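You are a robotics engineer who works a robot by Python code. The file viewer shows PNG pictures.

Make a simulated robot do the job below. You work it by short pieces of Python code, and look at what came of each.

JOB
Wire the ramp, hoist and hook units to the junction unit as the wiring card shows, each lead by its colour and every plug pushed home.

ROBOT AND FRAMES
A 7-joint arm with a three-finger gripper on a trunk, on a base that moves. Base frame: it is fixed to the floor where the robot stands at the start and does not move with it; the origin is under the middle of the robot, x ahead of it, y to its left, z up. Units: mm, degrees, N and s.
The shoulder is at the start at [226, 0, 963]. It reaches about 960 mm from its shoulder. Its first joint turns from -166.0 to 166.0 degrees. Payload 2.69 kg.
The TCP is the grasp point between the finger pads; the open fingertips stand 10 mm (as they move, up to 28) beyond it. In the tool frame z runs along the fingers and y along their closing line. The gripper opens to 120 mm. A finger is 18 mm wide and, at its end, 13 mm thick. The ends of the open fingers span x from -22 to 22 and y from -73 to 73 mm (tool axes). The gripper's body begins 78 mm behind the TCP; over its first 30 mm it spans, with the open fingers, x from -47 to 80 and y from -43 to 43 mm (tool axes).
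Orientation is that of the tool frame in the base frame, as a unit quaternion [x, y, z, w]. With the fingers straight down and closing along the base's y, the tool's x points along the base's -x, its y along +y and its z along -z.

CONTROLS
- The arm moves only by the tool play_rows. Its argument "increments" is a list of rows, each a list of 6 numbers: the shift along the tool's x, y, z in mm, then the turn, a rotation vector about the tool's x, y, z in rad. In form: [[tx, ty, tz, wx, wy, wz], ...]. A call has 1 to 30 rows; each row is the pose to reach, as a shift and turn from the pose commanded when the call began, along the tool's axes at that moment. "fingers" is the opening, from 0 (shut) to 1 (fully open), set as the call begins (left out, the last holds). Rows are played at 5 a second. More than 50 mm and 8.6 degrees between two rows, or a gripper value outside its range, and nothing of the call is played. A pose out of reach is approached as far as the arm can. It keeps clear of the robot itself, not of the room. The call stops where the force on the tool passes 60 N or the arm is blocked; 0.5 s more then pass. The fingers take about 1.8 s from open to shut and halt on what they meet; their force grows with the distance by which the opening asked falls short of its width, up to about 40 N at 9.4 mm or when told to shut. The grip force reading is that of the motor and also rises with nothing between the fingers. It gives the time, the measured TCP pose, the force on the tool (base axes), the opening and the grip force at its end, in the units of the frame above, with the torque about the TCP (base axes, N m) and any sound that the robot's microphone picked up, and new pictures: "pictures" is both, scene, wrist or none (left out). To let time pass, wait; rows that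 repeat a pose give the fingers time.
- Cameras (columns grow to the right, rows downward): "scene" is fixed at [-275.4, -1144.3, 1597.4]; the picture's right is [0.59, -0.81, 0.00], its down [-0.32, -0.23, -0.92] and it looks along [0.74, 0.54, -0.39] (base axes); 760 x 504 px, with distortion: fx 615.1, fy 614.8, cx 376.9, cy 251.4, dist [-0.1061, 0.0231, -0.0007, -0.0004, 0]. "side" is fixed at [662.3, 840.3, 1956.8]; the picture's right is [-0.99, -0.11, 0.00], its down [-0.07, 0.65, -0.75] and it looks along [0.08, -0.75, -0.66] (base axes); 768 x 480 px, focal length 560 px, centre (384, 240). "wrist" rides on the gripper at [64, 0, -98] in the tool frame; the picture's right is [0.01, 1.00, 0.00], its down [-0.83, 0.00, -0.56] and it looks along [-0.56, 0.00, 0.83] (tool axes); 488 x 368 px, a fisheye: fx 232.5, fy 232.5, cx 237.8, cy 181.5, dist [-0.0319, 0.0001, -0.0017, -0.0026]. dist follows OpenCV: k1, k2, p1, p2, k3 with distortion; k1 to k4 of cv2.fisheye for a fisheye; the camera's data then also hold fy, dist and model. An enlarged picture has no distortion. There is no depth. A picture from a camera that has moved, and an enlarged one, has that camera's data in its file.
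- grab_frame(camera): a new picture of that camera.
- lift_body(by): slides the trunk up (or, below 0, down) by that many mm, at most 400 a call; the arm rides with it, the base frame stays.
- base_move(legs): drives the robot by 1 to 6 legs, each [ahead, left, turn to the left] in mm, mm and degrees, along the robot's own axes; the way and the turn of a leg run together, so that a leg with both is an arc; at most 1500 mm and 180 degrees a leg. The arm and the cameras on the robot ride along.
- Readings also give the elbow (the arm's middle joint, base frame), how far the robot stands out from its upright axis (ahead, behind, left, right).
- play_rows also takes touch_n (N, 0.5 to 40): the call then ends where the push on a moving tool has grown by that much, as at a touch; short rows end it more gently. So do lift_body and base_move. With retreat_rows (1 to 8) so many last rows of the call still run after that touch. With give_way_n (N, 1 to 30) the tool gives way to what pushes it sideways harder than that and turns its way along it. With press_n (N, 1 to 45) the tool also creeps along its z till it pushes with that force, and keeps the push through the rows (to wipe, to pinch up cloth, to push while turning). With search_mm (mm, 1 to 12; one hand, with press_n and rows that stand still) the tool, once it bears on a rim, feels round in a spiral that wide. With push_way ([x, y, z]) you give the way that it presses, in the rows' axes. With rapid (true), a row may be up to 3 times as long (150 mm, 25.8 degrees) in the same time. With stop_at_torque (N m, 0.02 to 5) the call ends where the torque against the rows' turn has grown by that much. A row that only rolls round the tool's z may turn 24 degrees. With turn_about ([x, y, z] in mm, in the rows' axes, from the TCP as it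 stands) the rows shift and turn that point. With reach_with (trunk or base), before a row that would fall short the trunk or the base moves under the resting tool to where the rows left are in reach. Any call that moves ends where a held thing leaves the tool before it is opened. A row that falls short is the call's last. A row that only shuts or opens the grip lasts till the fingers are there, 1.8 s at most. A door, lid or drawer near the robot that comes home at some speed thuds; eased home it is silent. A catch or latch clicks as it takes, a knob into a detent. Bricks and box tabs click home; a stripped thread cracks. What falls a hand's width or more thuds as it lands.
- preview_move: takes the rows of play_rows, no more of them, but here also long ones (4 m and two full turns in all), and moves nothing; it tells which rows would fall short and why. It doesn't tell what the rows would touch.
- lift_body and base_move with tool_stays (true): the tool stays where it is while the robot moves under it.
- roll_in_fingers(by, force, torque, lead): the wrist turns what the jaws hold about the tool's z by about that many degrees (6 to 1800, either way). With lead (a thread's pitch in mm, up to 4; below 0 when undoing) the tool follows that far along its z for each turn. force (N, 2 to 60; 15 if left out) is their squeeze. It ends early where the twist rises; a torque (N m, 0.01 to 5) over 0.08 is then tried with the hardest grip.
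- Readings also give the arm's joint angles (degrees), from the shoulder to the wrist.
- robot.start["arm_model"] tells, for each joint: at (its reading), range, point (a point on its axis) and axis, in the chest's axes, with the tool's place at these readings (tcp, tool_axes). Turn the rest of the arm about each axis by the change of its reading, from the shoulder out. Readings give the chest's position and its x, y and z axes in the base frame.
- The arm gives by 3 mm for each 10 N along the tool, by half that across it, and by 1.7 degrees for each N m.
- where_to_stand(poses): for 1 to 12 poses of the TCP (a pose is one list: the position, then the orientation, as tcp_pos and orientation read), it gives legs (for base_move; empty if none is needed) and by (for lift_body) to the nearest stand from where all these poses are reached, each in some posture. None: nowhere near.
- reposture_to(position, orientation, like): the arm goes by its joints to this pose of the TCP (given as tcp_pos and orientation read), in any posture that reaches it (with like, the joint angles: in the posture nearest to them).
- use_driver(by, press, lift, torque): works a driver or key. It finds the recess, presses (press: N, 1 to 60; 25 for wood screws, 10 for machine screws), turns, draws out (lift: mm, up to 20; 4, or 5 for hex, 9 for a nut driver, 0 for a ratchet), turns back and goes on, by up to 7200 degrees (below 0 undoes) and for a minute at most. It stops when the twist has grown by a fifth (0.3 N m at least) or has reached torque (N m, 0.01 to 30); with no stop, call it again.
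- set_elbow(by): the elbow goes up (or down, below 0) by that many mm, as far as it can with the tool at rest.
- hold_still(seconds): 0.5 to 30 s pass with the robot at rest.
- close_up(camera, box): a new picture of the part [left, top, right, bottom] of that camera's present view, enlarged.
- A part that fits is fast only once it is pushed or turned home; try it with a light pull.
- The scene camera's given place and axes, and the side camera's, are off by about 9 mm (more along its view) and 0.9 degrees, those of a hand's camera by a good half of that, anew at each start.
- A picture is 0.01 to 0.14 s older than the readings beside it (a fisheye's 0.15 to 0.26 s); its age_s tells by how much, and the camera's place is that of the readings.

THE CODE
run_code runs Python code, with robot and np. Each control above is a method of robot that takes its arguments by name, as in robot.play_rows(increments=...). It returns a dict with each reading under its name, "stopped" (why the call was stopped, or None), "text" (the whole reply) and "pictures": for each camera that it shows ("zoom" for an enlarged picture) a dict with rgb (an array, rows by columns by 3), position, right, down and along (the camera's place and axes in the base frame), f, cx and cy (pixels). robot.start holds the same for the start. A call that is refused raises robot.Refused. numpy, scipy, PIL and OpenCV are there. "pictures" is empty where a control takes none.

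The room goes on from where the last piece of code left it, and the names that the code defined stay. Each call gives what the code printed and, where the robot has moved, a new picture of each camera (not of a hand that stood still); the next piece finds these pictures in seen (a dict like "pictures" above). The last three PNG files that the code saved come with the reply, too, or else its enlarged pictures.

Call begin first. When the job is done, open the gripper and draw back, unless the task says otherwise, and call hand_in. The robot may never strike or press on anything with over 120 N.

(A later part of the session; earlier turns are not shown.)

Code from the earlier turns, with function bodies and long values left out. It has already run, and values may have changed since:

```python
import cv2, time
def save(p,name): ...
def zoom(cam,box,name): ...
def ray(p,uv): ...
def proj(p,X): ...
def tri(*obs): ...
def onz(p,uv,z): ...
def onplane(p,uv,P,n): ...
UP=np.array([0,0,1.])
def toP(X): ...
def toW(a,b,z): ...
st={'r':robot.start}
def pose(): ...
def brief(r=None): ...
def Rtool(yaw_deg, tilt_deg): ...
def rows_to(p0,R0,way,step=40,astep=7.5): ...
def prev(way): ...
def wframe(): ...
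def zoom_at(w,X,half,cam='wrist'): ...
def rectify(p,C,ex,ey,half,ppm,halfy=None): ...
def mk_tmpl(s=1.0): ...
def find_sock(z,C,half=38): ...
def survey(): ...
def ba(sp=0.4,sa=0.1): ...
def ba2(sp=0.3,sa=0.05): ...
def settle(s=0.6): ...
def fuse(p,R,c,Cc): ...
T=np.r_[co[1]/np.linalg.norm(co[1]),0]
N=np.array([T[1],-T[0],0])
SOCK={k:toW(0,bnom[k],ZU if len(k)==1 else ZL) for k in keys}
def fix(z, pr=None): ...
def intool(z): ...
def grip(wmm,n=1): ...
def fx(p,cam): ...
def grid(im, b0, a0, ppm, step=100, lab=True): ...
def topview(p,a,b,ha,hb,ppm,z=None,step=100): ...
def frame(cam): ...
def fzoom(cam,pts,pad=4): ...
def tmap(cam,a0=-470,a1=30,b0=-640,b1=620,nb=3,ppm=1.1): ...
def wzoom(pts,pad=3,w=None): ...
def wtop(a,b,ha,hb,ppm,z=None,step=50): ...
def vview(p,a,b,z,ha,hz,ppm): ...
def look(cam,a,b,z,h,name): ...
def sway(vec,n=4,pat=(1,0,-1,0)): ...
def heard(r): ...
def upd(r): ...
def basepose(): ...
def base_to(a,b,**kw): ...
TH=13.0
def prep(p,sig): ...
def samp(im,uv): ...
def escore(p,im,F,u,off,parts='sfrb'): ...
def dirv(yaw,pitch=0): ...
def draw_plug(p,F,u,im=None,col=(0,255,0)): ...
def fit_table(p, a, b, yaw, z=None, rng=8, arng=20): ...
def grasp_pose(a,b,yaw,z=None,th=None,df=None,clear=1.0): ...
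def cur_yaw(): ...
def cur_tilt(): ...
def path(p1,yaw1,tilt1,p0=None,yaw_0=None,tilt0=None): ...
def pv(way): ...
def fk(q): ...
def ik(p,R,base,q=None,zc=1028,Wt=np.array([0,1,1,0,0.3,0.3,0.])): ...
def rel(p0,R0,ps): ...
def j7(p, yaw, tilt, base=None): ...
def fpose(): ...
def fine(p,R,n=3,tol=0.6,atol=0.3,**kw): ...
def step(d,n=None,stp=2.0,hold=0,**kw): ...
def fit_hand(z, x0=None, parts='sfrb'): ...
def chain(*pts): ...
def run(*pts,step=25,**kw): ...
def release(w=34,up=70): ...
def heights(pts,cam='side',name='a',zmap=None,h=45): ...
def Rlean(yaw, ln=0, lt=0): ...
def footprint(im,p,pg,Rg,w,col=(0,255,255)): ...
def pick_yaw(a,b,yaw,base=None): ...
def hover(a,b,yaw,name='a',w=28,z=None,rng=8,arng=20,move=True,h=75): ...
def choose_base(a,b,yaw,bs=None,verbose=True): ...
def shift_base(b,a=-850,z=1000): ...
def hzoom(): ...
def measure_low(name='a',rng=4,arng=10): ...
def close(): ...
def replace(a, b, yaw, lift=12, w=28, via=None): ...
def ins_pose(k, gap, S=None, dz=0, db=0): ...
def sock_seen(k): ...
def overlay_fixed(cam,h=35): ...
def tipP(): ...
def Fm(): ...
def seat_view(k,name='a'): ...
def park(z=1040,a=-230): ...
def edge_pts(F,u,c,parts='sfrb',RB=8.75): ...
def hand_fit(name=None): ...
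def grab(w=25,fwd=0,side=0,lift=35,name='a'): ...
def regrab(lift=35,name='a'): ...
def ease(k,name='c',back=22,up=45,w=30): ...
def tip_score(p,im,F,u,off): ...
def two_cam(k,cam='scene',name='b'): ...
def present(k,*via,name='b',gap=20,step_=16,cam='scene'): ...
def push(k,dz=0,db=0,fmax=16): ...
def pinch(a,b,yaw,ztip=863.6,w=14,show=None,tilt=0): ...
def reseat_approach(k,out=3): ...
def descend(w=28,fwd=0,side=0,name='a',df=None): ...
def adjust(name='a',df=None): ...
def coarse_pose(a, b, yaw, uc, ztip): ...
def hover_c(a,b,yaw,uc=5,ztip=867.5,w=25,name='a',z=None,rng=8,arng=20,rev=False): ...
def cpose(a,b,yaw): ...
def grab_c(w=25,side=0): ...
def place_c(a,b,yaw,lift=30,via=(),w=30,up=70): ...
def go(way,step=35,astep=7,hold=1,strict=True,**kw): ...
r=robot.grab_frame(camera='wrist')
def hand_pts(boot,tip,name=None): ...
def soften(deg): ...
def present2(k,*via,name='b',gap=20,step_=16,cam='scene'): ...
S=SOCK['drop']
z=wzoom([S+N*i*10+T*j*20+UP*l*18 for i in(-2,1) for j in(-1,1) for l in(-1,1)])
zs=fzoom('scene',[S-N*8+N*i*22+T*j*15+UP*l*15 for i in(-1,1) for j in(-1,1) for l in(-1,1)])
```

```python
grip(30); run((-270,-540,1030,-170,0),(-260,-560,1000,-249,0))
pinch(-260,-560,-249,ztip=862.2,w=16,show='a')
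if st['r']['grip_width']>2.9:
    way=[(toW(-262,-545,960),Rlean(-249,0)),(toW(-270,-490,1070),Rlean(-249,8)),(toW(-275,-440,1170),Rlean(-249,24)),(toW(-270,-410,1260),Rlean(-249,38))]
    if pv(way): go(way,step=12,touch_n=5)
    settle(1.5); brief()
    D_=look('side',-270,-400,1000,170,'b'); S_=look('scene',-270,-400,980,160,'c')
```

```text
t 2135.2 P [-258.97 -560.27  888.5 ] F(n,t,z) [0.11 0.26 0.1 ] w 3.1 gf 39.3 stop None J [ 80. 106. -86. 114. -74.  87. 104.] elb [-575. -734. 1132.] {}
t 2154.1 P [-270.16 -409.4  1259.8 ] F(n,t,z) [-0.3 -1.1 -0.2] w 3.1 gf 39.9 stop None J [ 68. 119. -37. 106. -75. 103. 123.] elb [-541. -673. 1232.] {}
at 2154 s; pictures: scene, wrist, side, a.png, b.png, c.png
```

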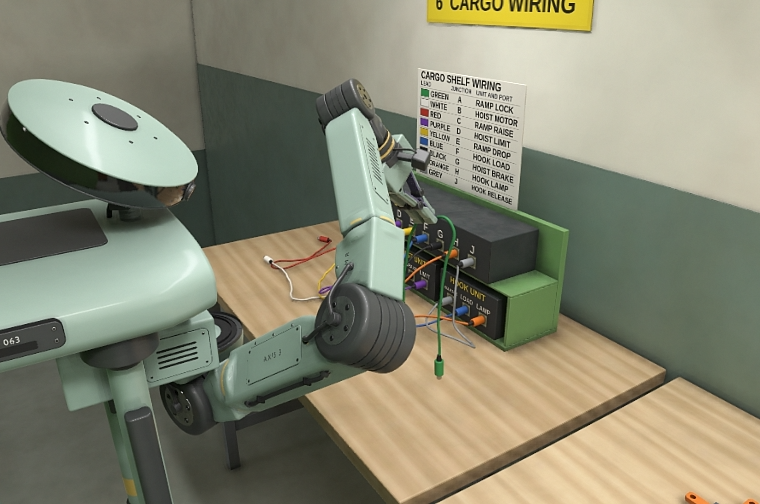

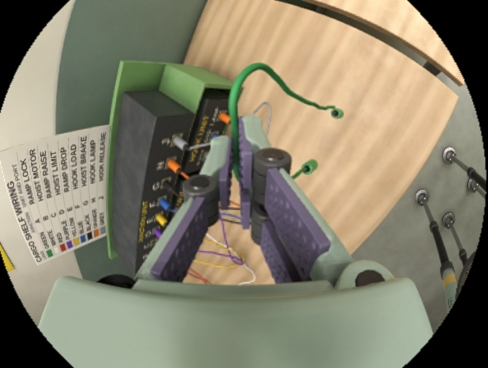

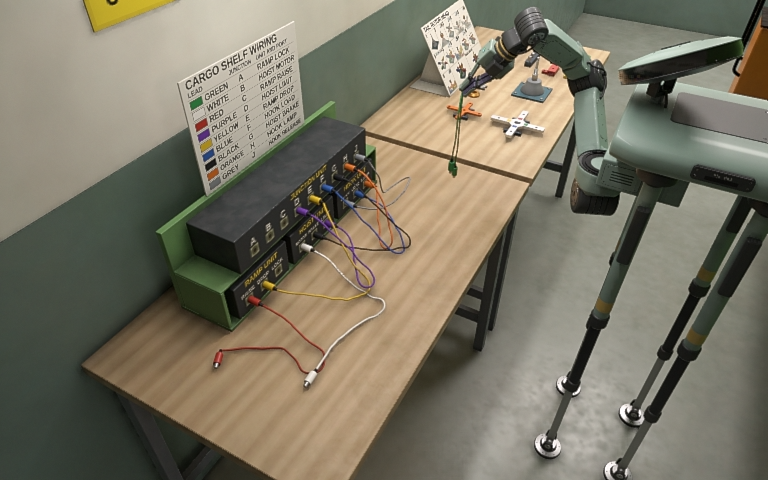

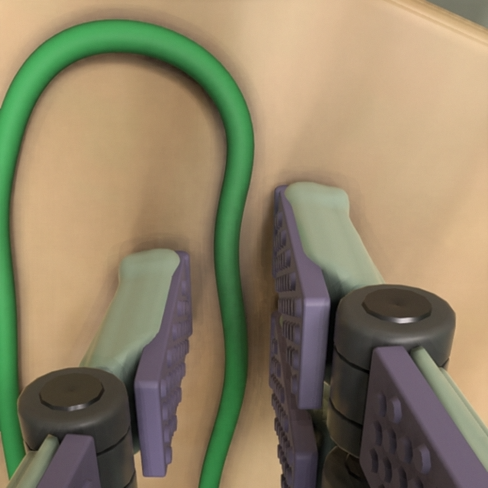

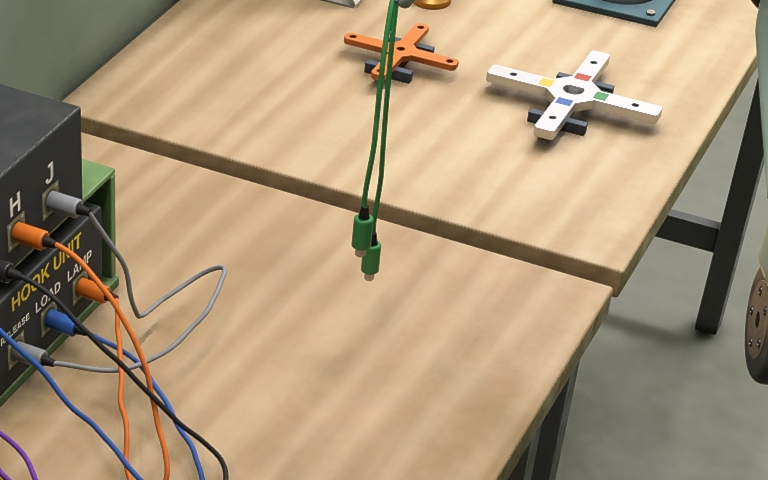

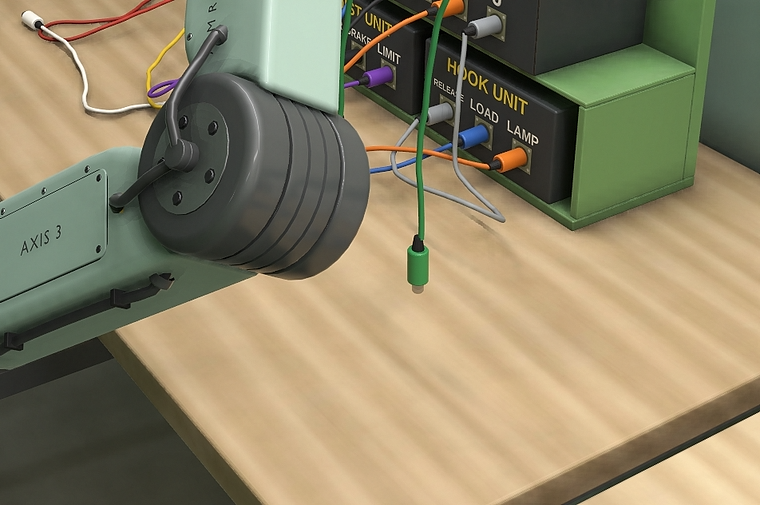

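```python
print(toP(tri((S_,(418,293)),(D_,(369,280)))[0]))
way=[(toW(-275,-410,1255),Rlean(y,37)) for y in (-210,-170,-130,-100)]
if pv(way): go(way,step=12,astep=4,touch_n=5)
settle(1.5); brief()
D_=look('side',-270,-400,1000,170,'b'); S_=look('scene',-270,-400,980,160,'c')
```

```text
[-244.31 -436.79  912.94]
t 2167.6 P [-274.35 -411.57 1255.2 ] F(n,t,z) [-0.25 -0.43 -1.  ] w 1.9 gf 39.6 stop None J [ 65. 117. -36. 107. -76. 107. -24.] elb [-525. -674. 1218.] {}
at 2168 s; pictures: scene, wrist, side, b.png, c.png
```

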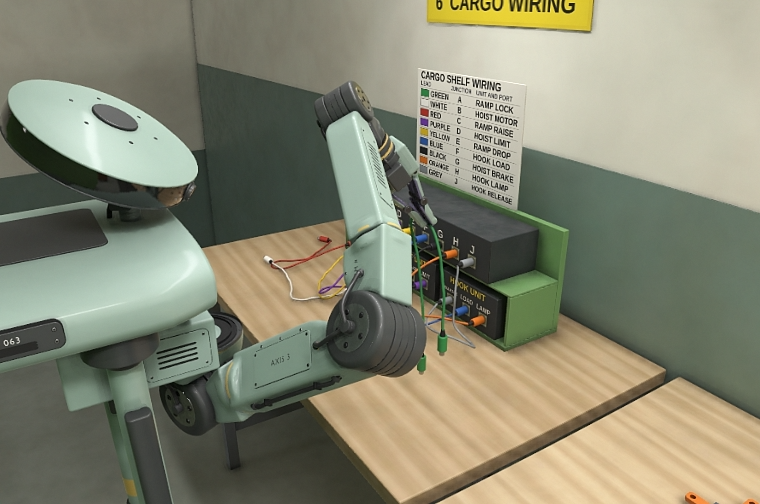

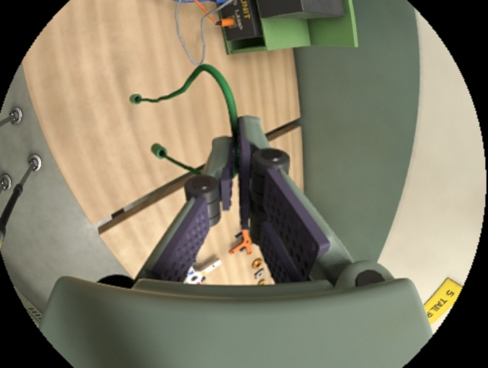

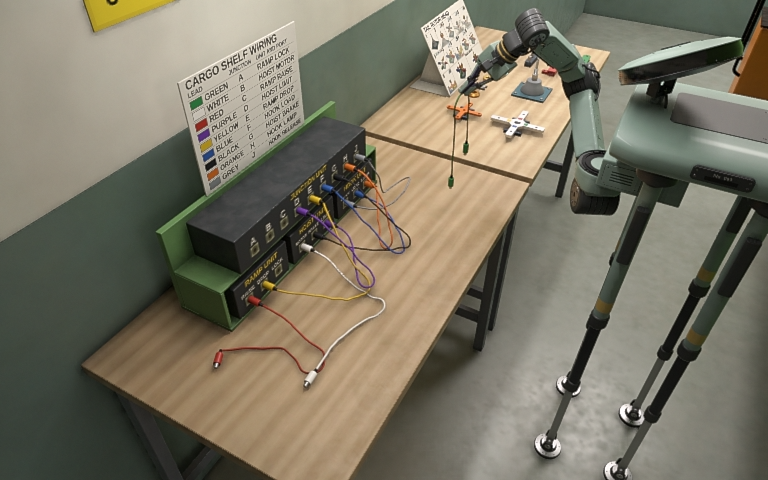

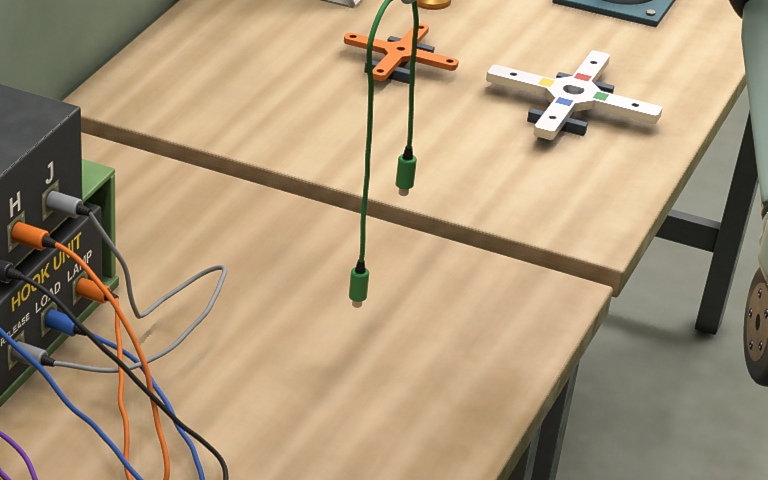

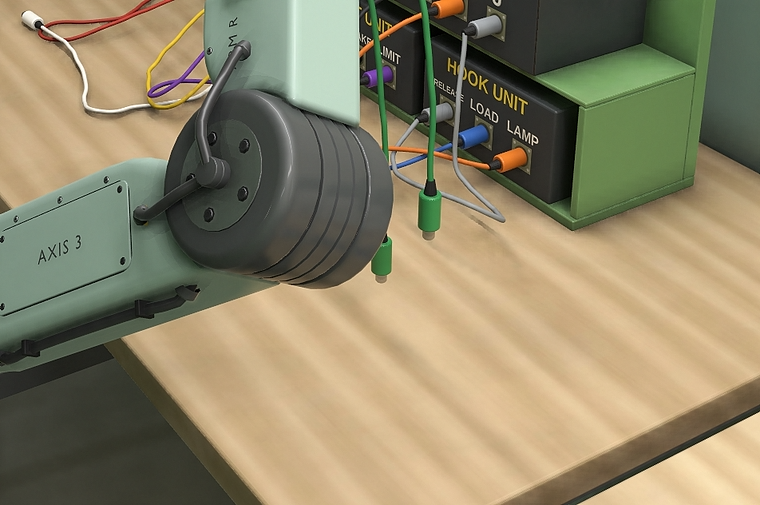

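```python
way=[(toW(-320,-440,1215),Rlean(-95,33)),(toW(-350,-400,1150),Rlean(-90,24)),(toW(-360,-330,1070),Rlean(-85,12)),(toW(-360,-250,980),Rlean(-80,3)),(toW(-360,-200,915),Rlean(-80,0)),(toW(-360,-192,897),Rlean(-80,0))]
if pv(way): go(way,step=16,touch_n=5)
settle(0.6); brief()
look('side',-330,-330,900,190,'b')
```

```text
t 2191.2 P [-361.39 -192.61  895.9 ] F(n,t,z) [-0.59 -0.68  0.4 ] w 1.4 gf 39.6 stop None J [ 32. 106. -81. 126. -72.  88.  -5.] elb [-359. -551. 1133.] {}
at 2191 s; pictures: scene, wrist, side, b.png
```

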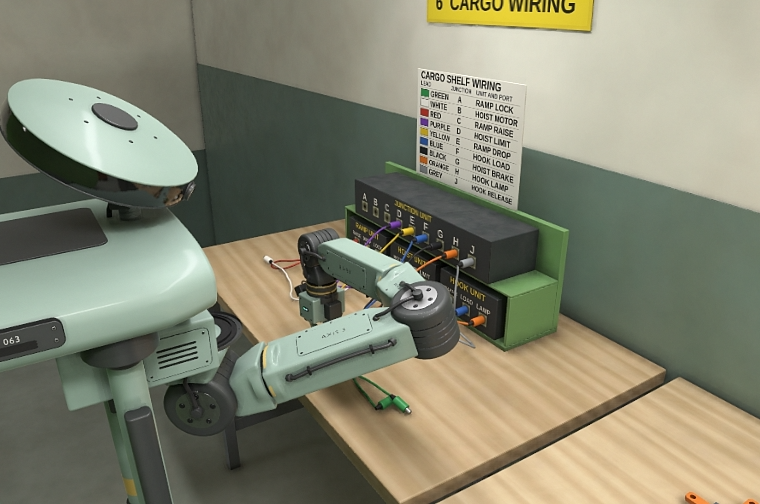

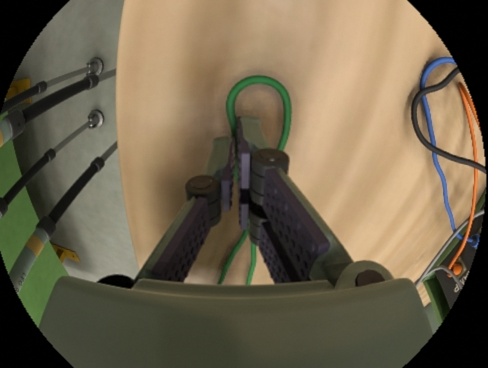

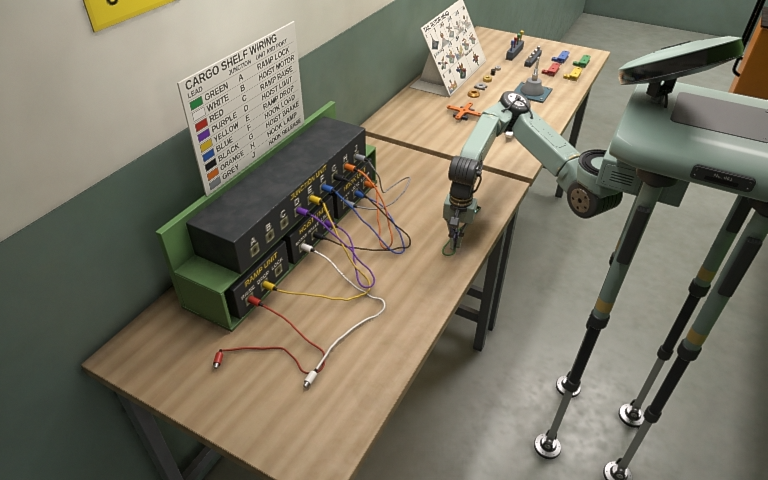

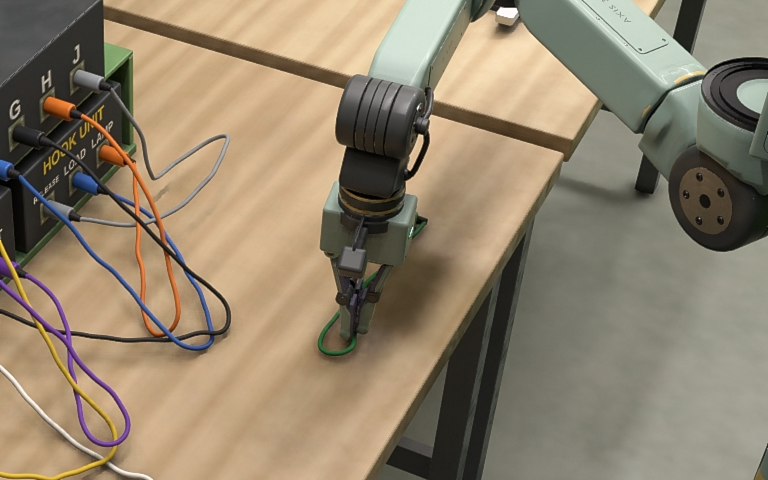

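```python
grip(15); settle(0.7)
r=step(-UP*10,stp=1.5,touch_n=3); print(toP(r['tcp_pos']),r['stopped']); step(UP*0.5); settle(0.4)
zoom('wrist',[170,50,320,200],'a')
grip(0); settle(0.6); brief()
```

```text
[-360.38 -191.65  892.1 ] stopped in row 6: the force on the tool changed by as much as was asked; the commanded pose now lies on the row's line, as far along as the tool got
Traceback (most recent call last):
  File "code192", line 2, in <module>
    r=step(-UP*10,stp=1.5,touch_n=3); print(toP(r['tcp_pos']),r['stopped']); step(UP*0.5); settle(0.4)
                                                                                           ~~~~~~^^^^^
  File "code12", line 3, in settle
    def settle(s=0.6): return upd(robot.hold_still(seconds=s))
                                  ~~~~~~~~~~~~~~~~^^^^^^^^^^^
Refused: 0.4 is not a number from 0.5 to 30
at 2195 s; pictures: scene, wrist, side
```

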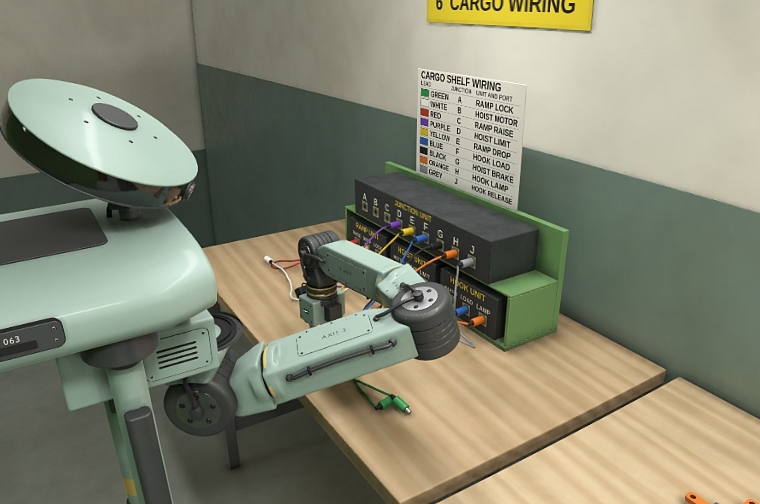

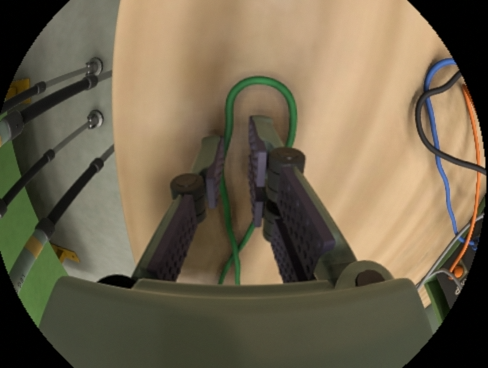

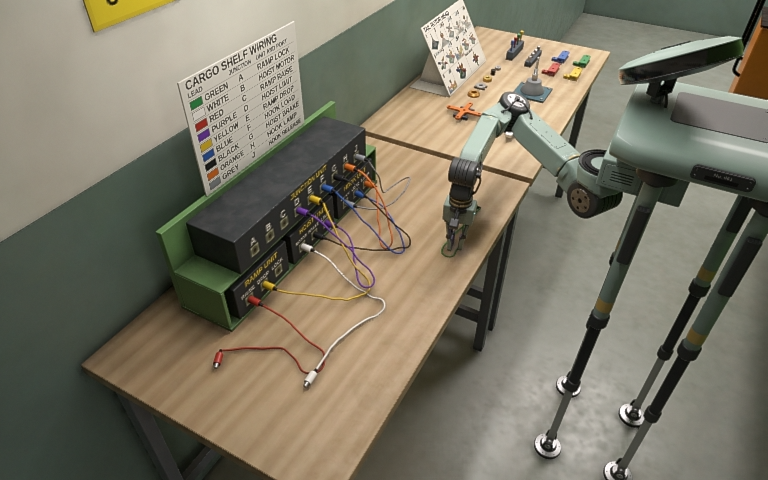

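```python
step(UP*8,stp=4); step(-N*5.5,stp=3); settle(0.5)
r=step(-UP*14,stp=1.5,touch_n=3); print(toP(r['tcp_pos']),r['stopped']); step(UP*0.3); settle(0.5)
zoom('wrist',[160,50,320,210],'a')
if toP(pose()[0])[2]<890.3: grip(0); settle(0.6)
brief()
```

```text
[-366.01 -192.69  888.3 ] stopped in row 10: the force on the tool changed by as much as was asked; the commanded pose now lies on the row's line, as far along as the tool got
t 2202.0 P [-366.83 -192.28  886.9 ] F(n,t,z) [-0.03  0.85  0.9 ] w 4.2 gf 40.2 stop None J [ 32. 106. -82. 127. -73.  87.  -4.] elb [-359. -553. 1130.] {}
at 2202 s; pictures: scene, wrist, side, a.png
```

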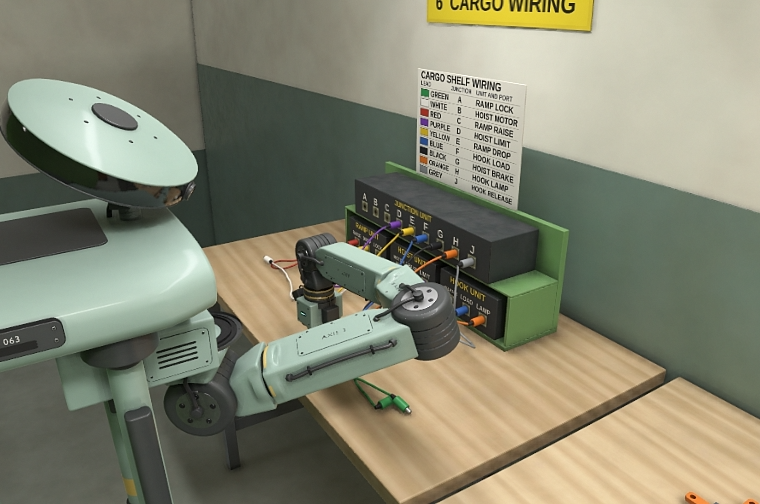

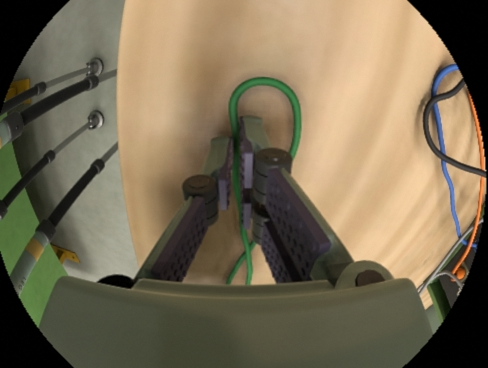

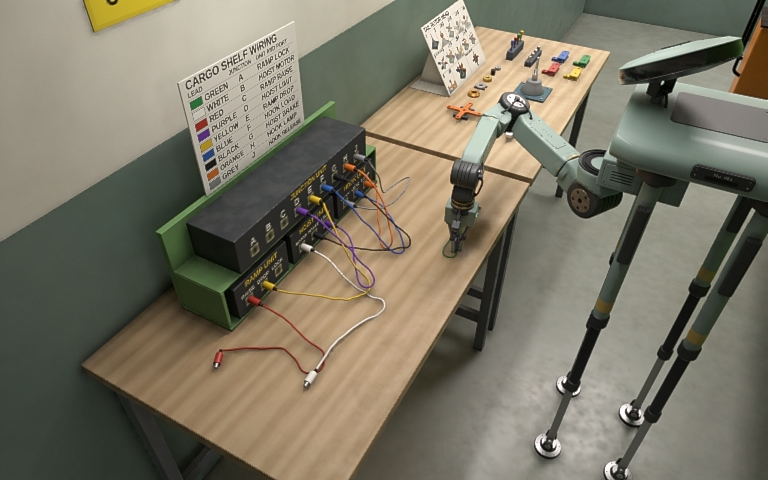

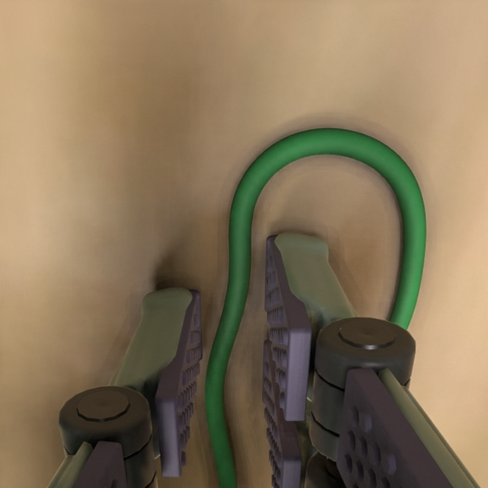

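```python
run((-368,-185,905,-85,0),step=6)
base_to(-898,-50,touch_n=5); settle(0.6); brief()
look('side',-330,30,890,200,'b')
```

```text
base [-896.   -48.3    0.1] None
t 2211.6 P [-365.31  168.67  905.6 ] F(n,t,z) [0.07 0.35 0.5 ] w 4.2 gf 40.0 stop None J [ 31. 107. -80. 126. -70.  87.   1.] elb [-361. -192. 1144.] {}
at 2212 s; pictures: scene, wrist, side, b.png
```

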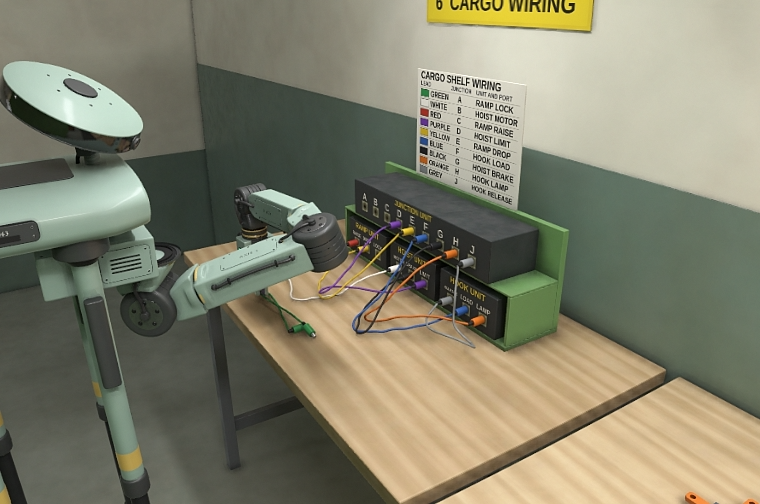

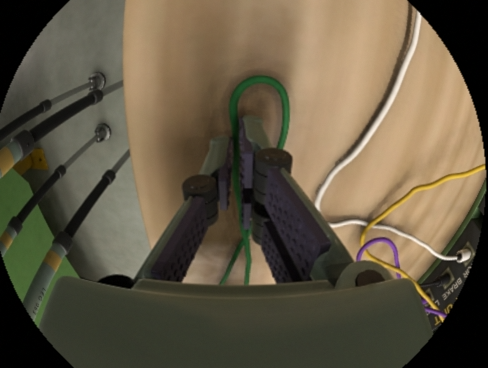

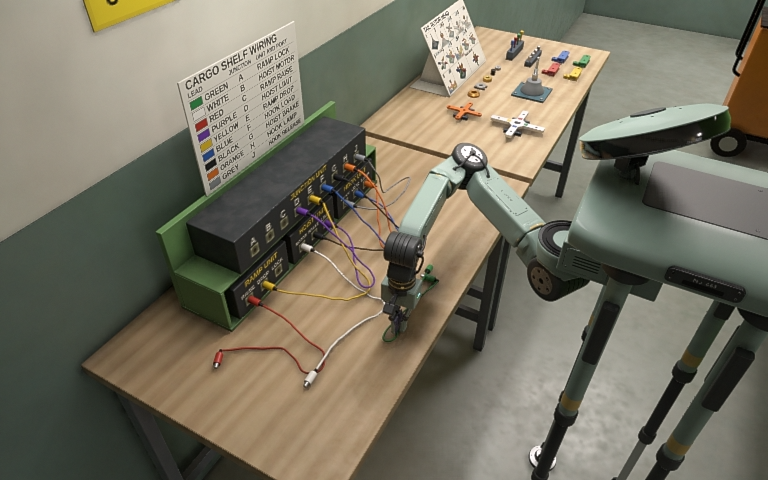

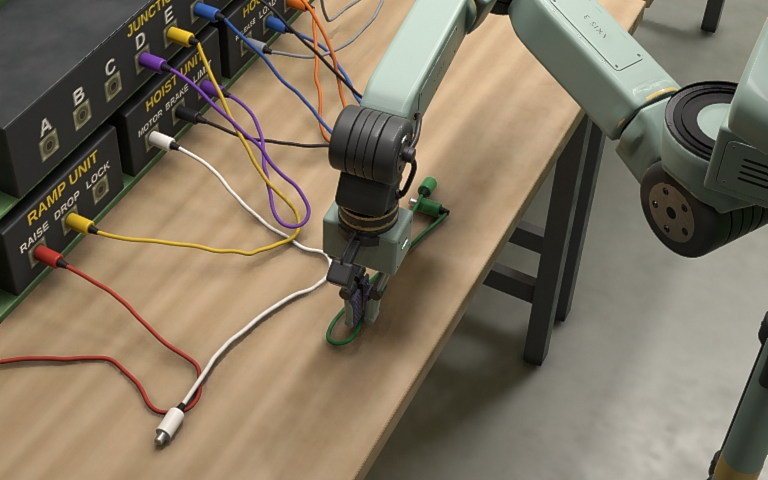

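```python
base_to(-896,270,touch_n=5); settle(0.6); brief()
step(-UP*11,stp=3,touch_n=3); settle(0.5); release(22,120); grip(100)
run((-350,250,1030,-90,0)); settle(0.7)
save(wtop(-340,270,110,130,3.4,step=20),'a.png'); look('side',-300,330,890,200,'b')
```

```text
base [-897.2  269.1    0. ] None
t 2219.1 P [-363.06  487.26  905.4 ] F(n,t,z) [-0.33 -0.25  0.1 ] w 4.2 gf 39.6 stop None J [ 31. 107. -80. 126. -70.  87.   1.] elb [-357.  125. 1144.] {}
at 2229 s; pictures: scene, wrist, side, a.png, b.png
```

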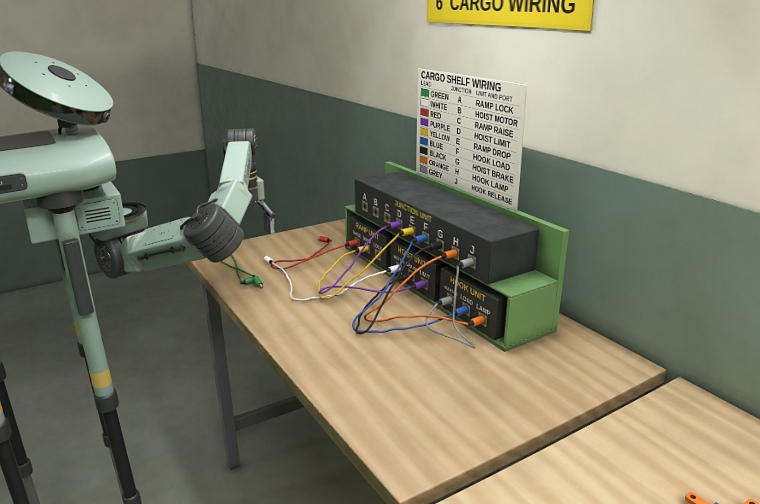

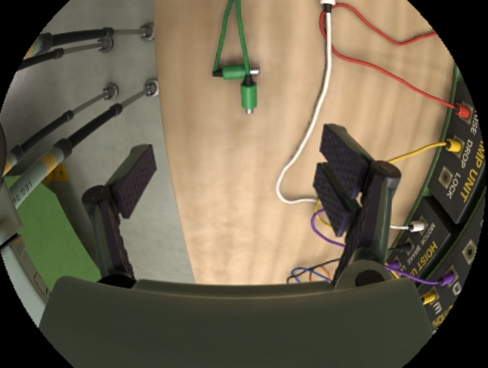

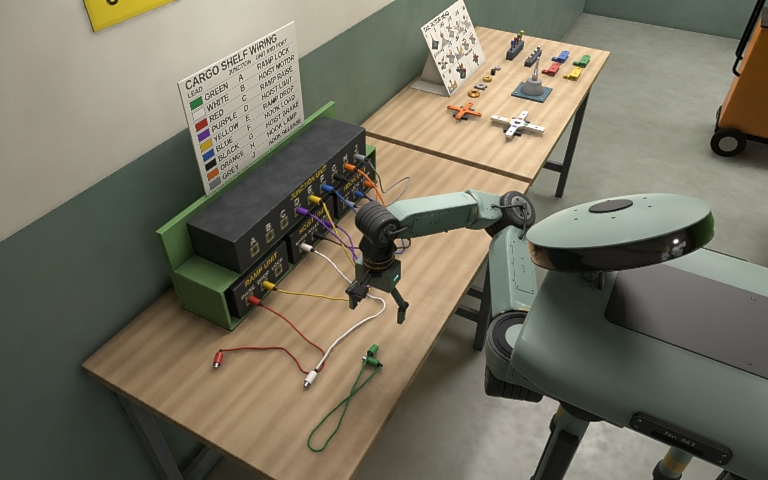

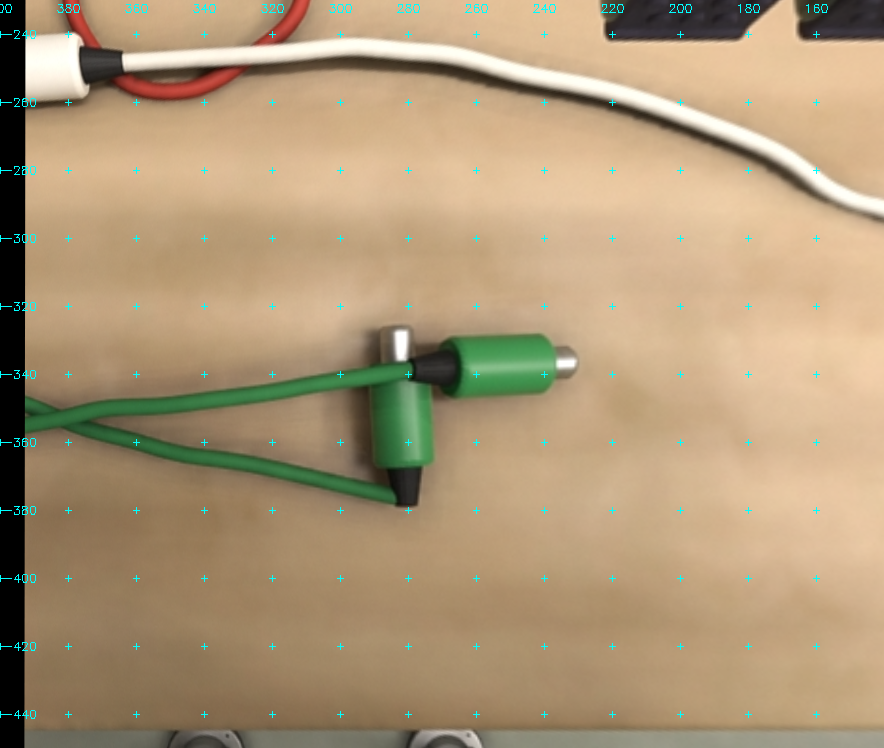

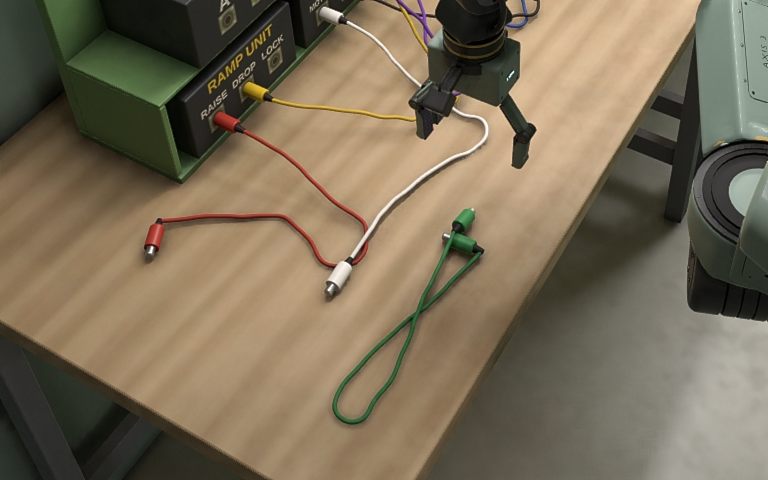

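```python
hover_c(-337,253,-88,uc=5,ztip=866,w=25,z=875)
look('scene',-340,265,875,45,'b')
```

```text
plug [-337.21  257.05  -86.44] 4.64
t 2232.5 P [-336.9   249.59  967.4 ] F(n,t,z) [-0.01 -0.76  0.8 ] w 45.9 gf 0.1 stop None J [ 72. 105. -66. 129. -64.  98. -30.] elb [-536.  -48. 1136.] {}
at 2233 s; pictures: scene, wrist, side, a.png, b.png
```

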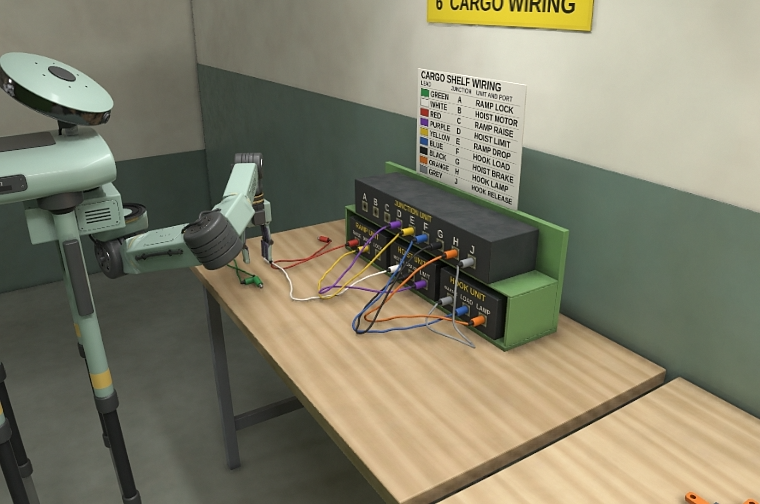

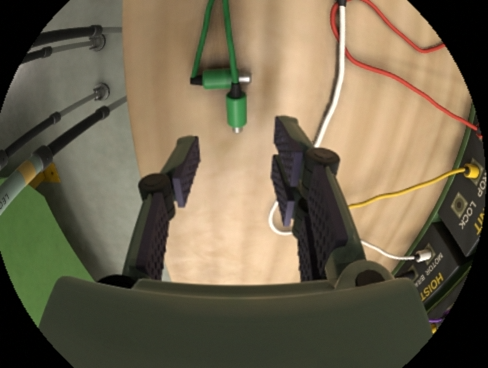

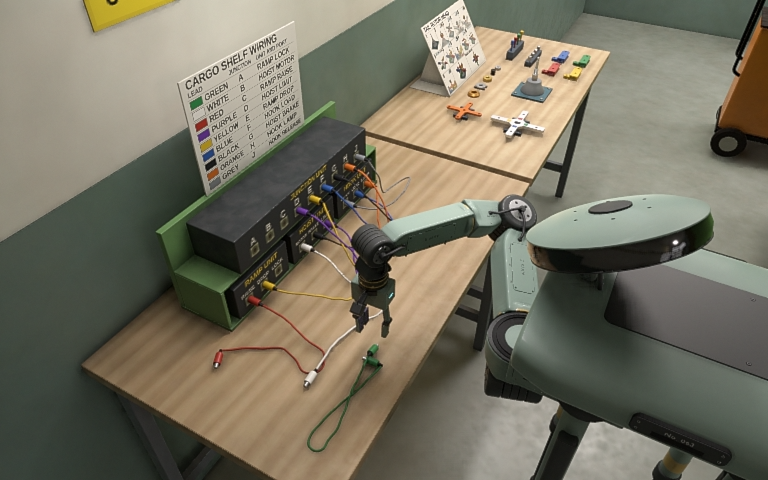

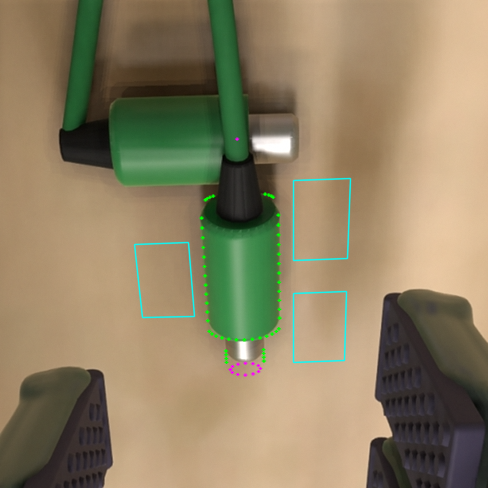

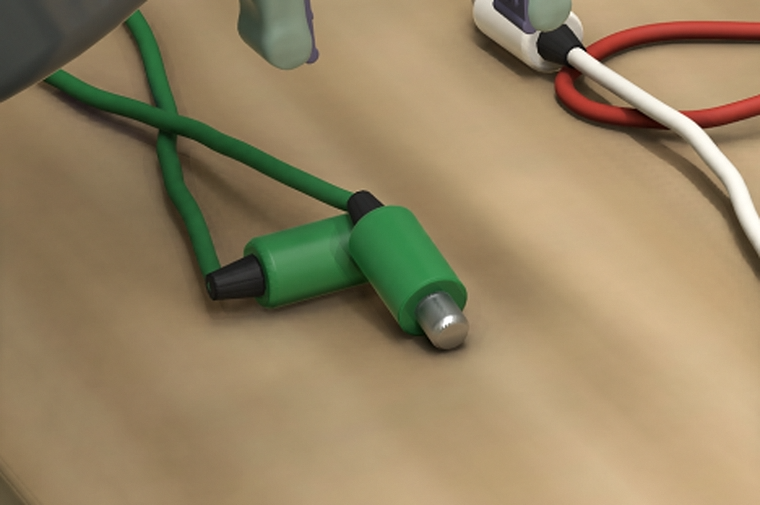

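```python
grab_c(25)
place_c(-325,190,-82,lift=12)
hover(-325,190,-82,w=25,rng=16,arng=40)
```

```text
closed 17.6 40.3
plug [-323.76  190.66  -82.87] 5.16
t 2250.2 P [-326.47  204.21  970.9 ] F(n,t,z) [-0.19  0.46  0.5 ] w 46.3 gf 0.1 stop None J [ 73. 110. -69. 128. -70. 103. -39.] elb [-539.  -39. 1166.] {}
at 2250 s; pictures: scene, wrist, side, a.png
```

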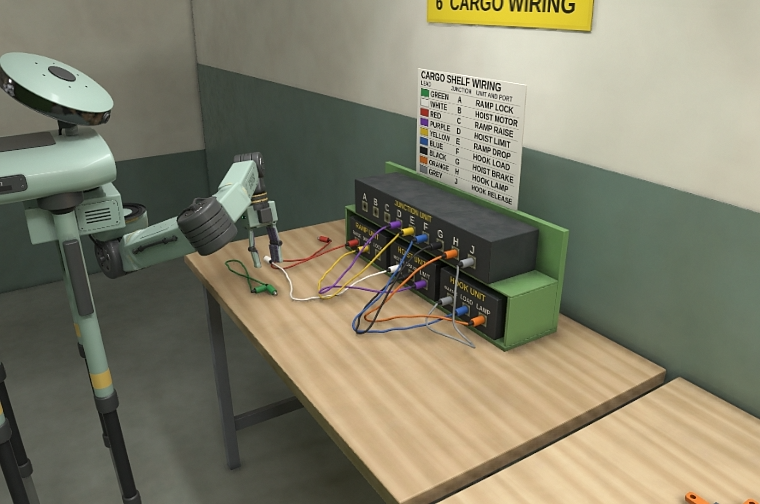

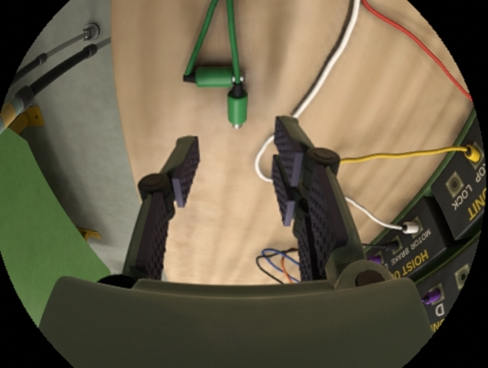

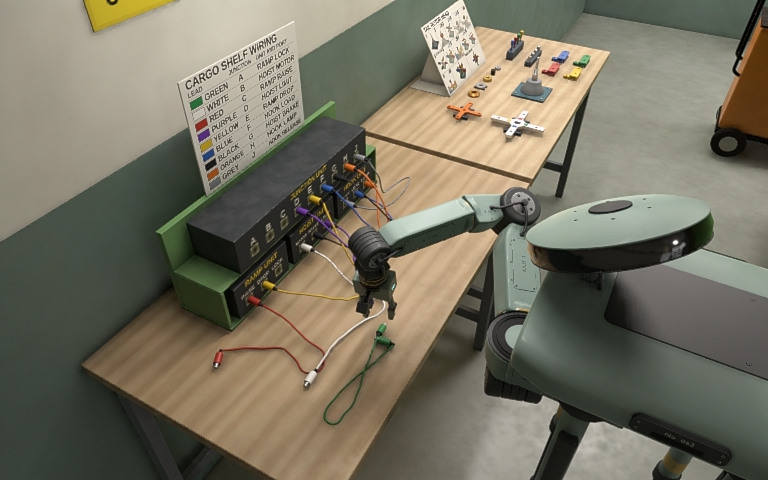

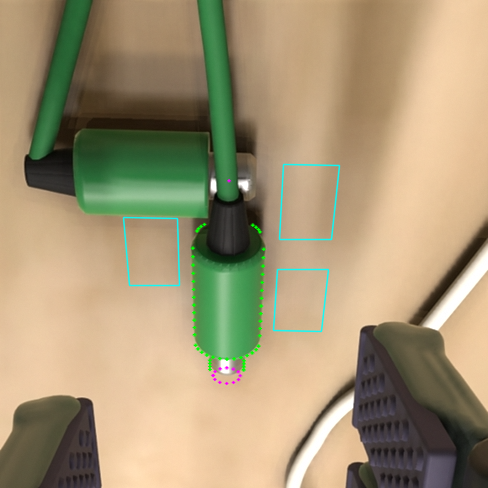

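```python
hover_c(-324,189,-83,uc=5,ztip=865,w=25,z=873,name='b')
grab_c(25)
place_c(-398,185,-95,lift=30,via=[(-360,180,930,-90,0)])
hover(-398,185,-95,w=25,rng=18,arng=40)
```

```text
plug [-324.35  191.08  -82.59] 4.88
t 2251.9 P [-324.13  184.5   965.1 ] F(n,t,z) [ 0.59  0.14 -0.4 ] w 46.3 gf 0.1 stop None J [ 79. 102. -67. 125. -67. 101. -46.] elb [-574.  -66. 1117.] {}
closed 17.7 40.5
plug [-396.68  185.21  -95.09] 5.56
t 2271.4 P [-395.75  200.2   969.1 ] F(n,t,z) [0.01 0.76 0.4 ] w 45.9 gf 0.1 stop None J [ 82. 113. -64. 138. -62. 101. -24.] elb [-593.  -47. 1184.] {}
at 2271 s; pictures: scene, wrist, side, b.png, a.png
```

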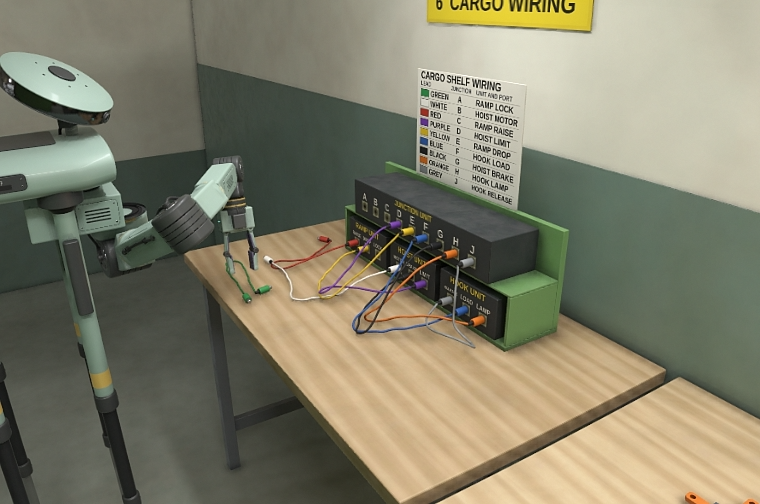

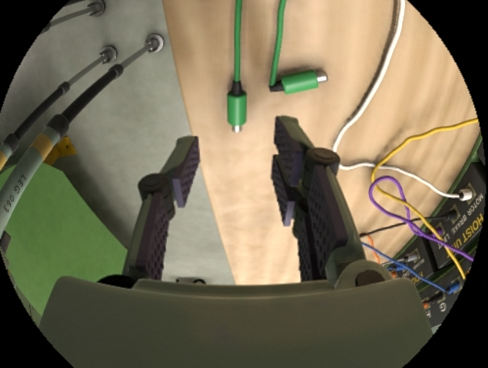

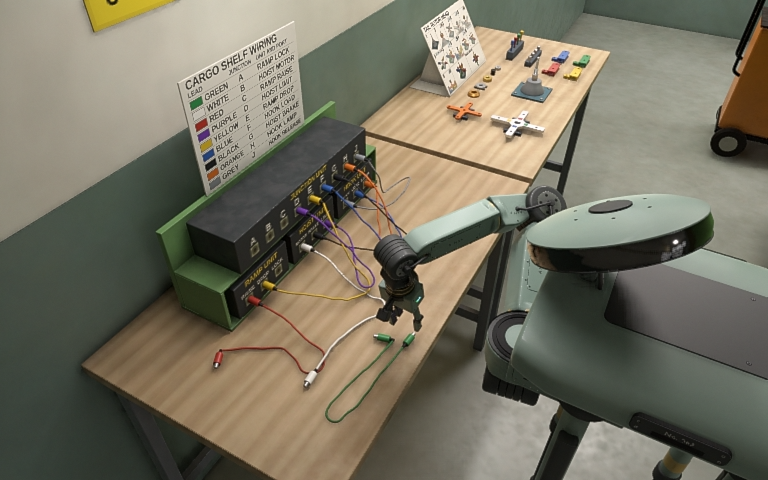

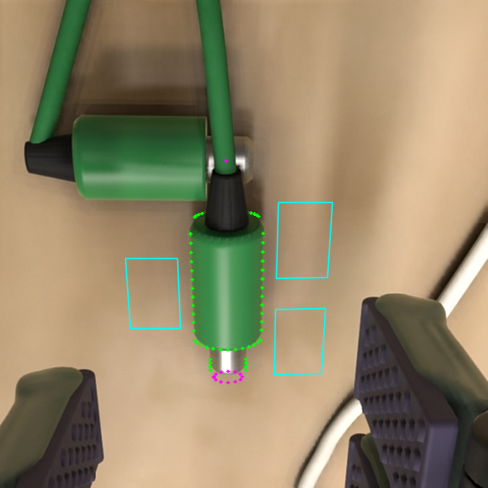

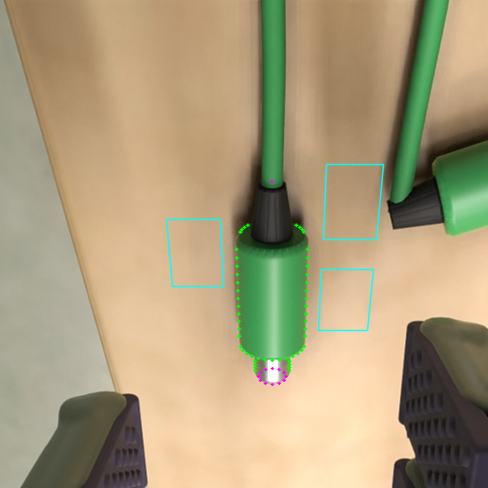

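```python
grab(24,lift=50)
run((-385,170,1020,-85,TH),(-300,165,1060,-55,TH),(-200,170,1040,-20,TH),step=14,touch_n=5); settle(0.7); brief()
look('side',-250,280,900,210,'b')
```

```text
table felt -0.8 [ 0.25 -0.16  0.5 ]
plug [-395.62  184.76  -94.97] 5.38 F [-24.28  -0.24  29.3 ] u [-0.97 -0.    0.22] df 30.2 tcp z 893.5
closed 17.6 39.7
in hand [-0.16  0.15 -0.19] 5.25 [-24.13   0.75  29.27]
t 2298.6 P [-200.05  167.65 1038.5 ] F(n,t,z) [-0.54 -0.01 -0.7 ] w 17.6 gf 40.5 stop None J [  68.  106.  -66.  106.  -79.  102. -117.] elb [-510.  -31. 1149.] {}
at 2299 s; pictures: scene, wrist, side, a.png, b.png
```

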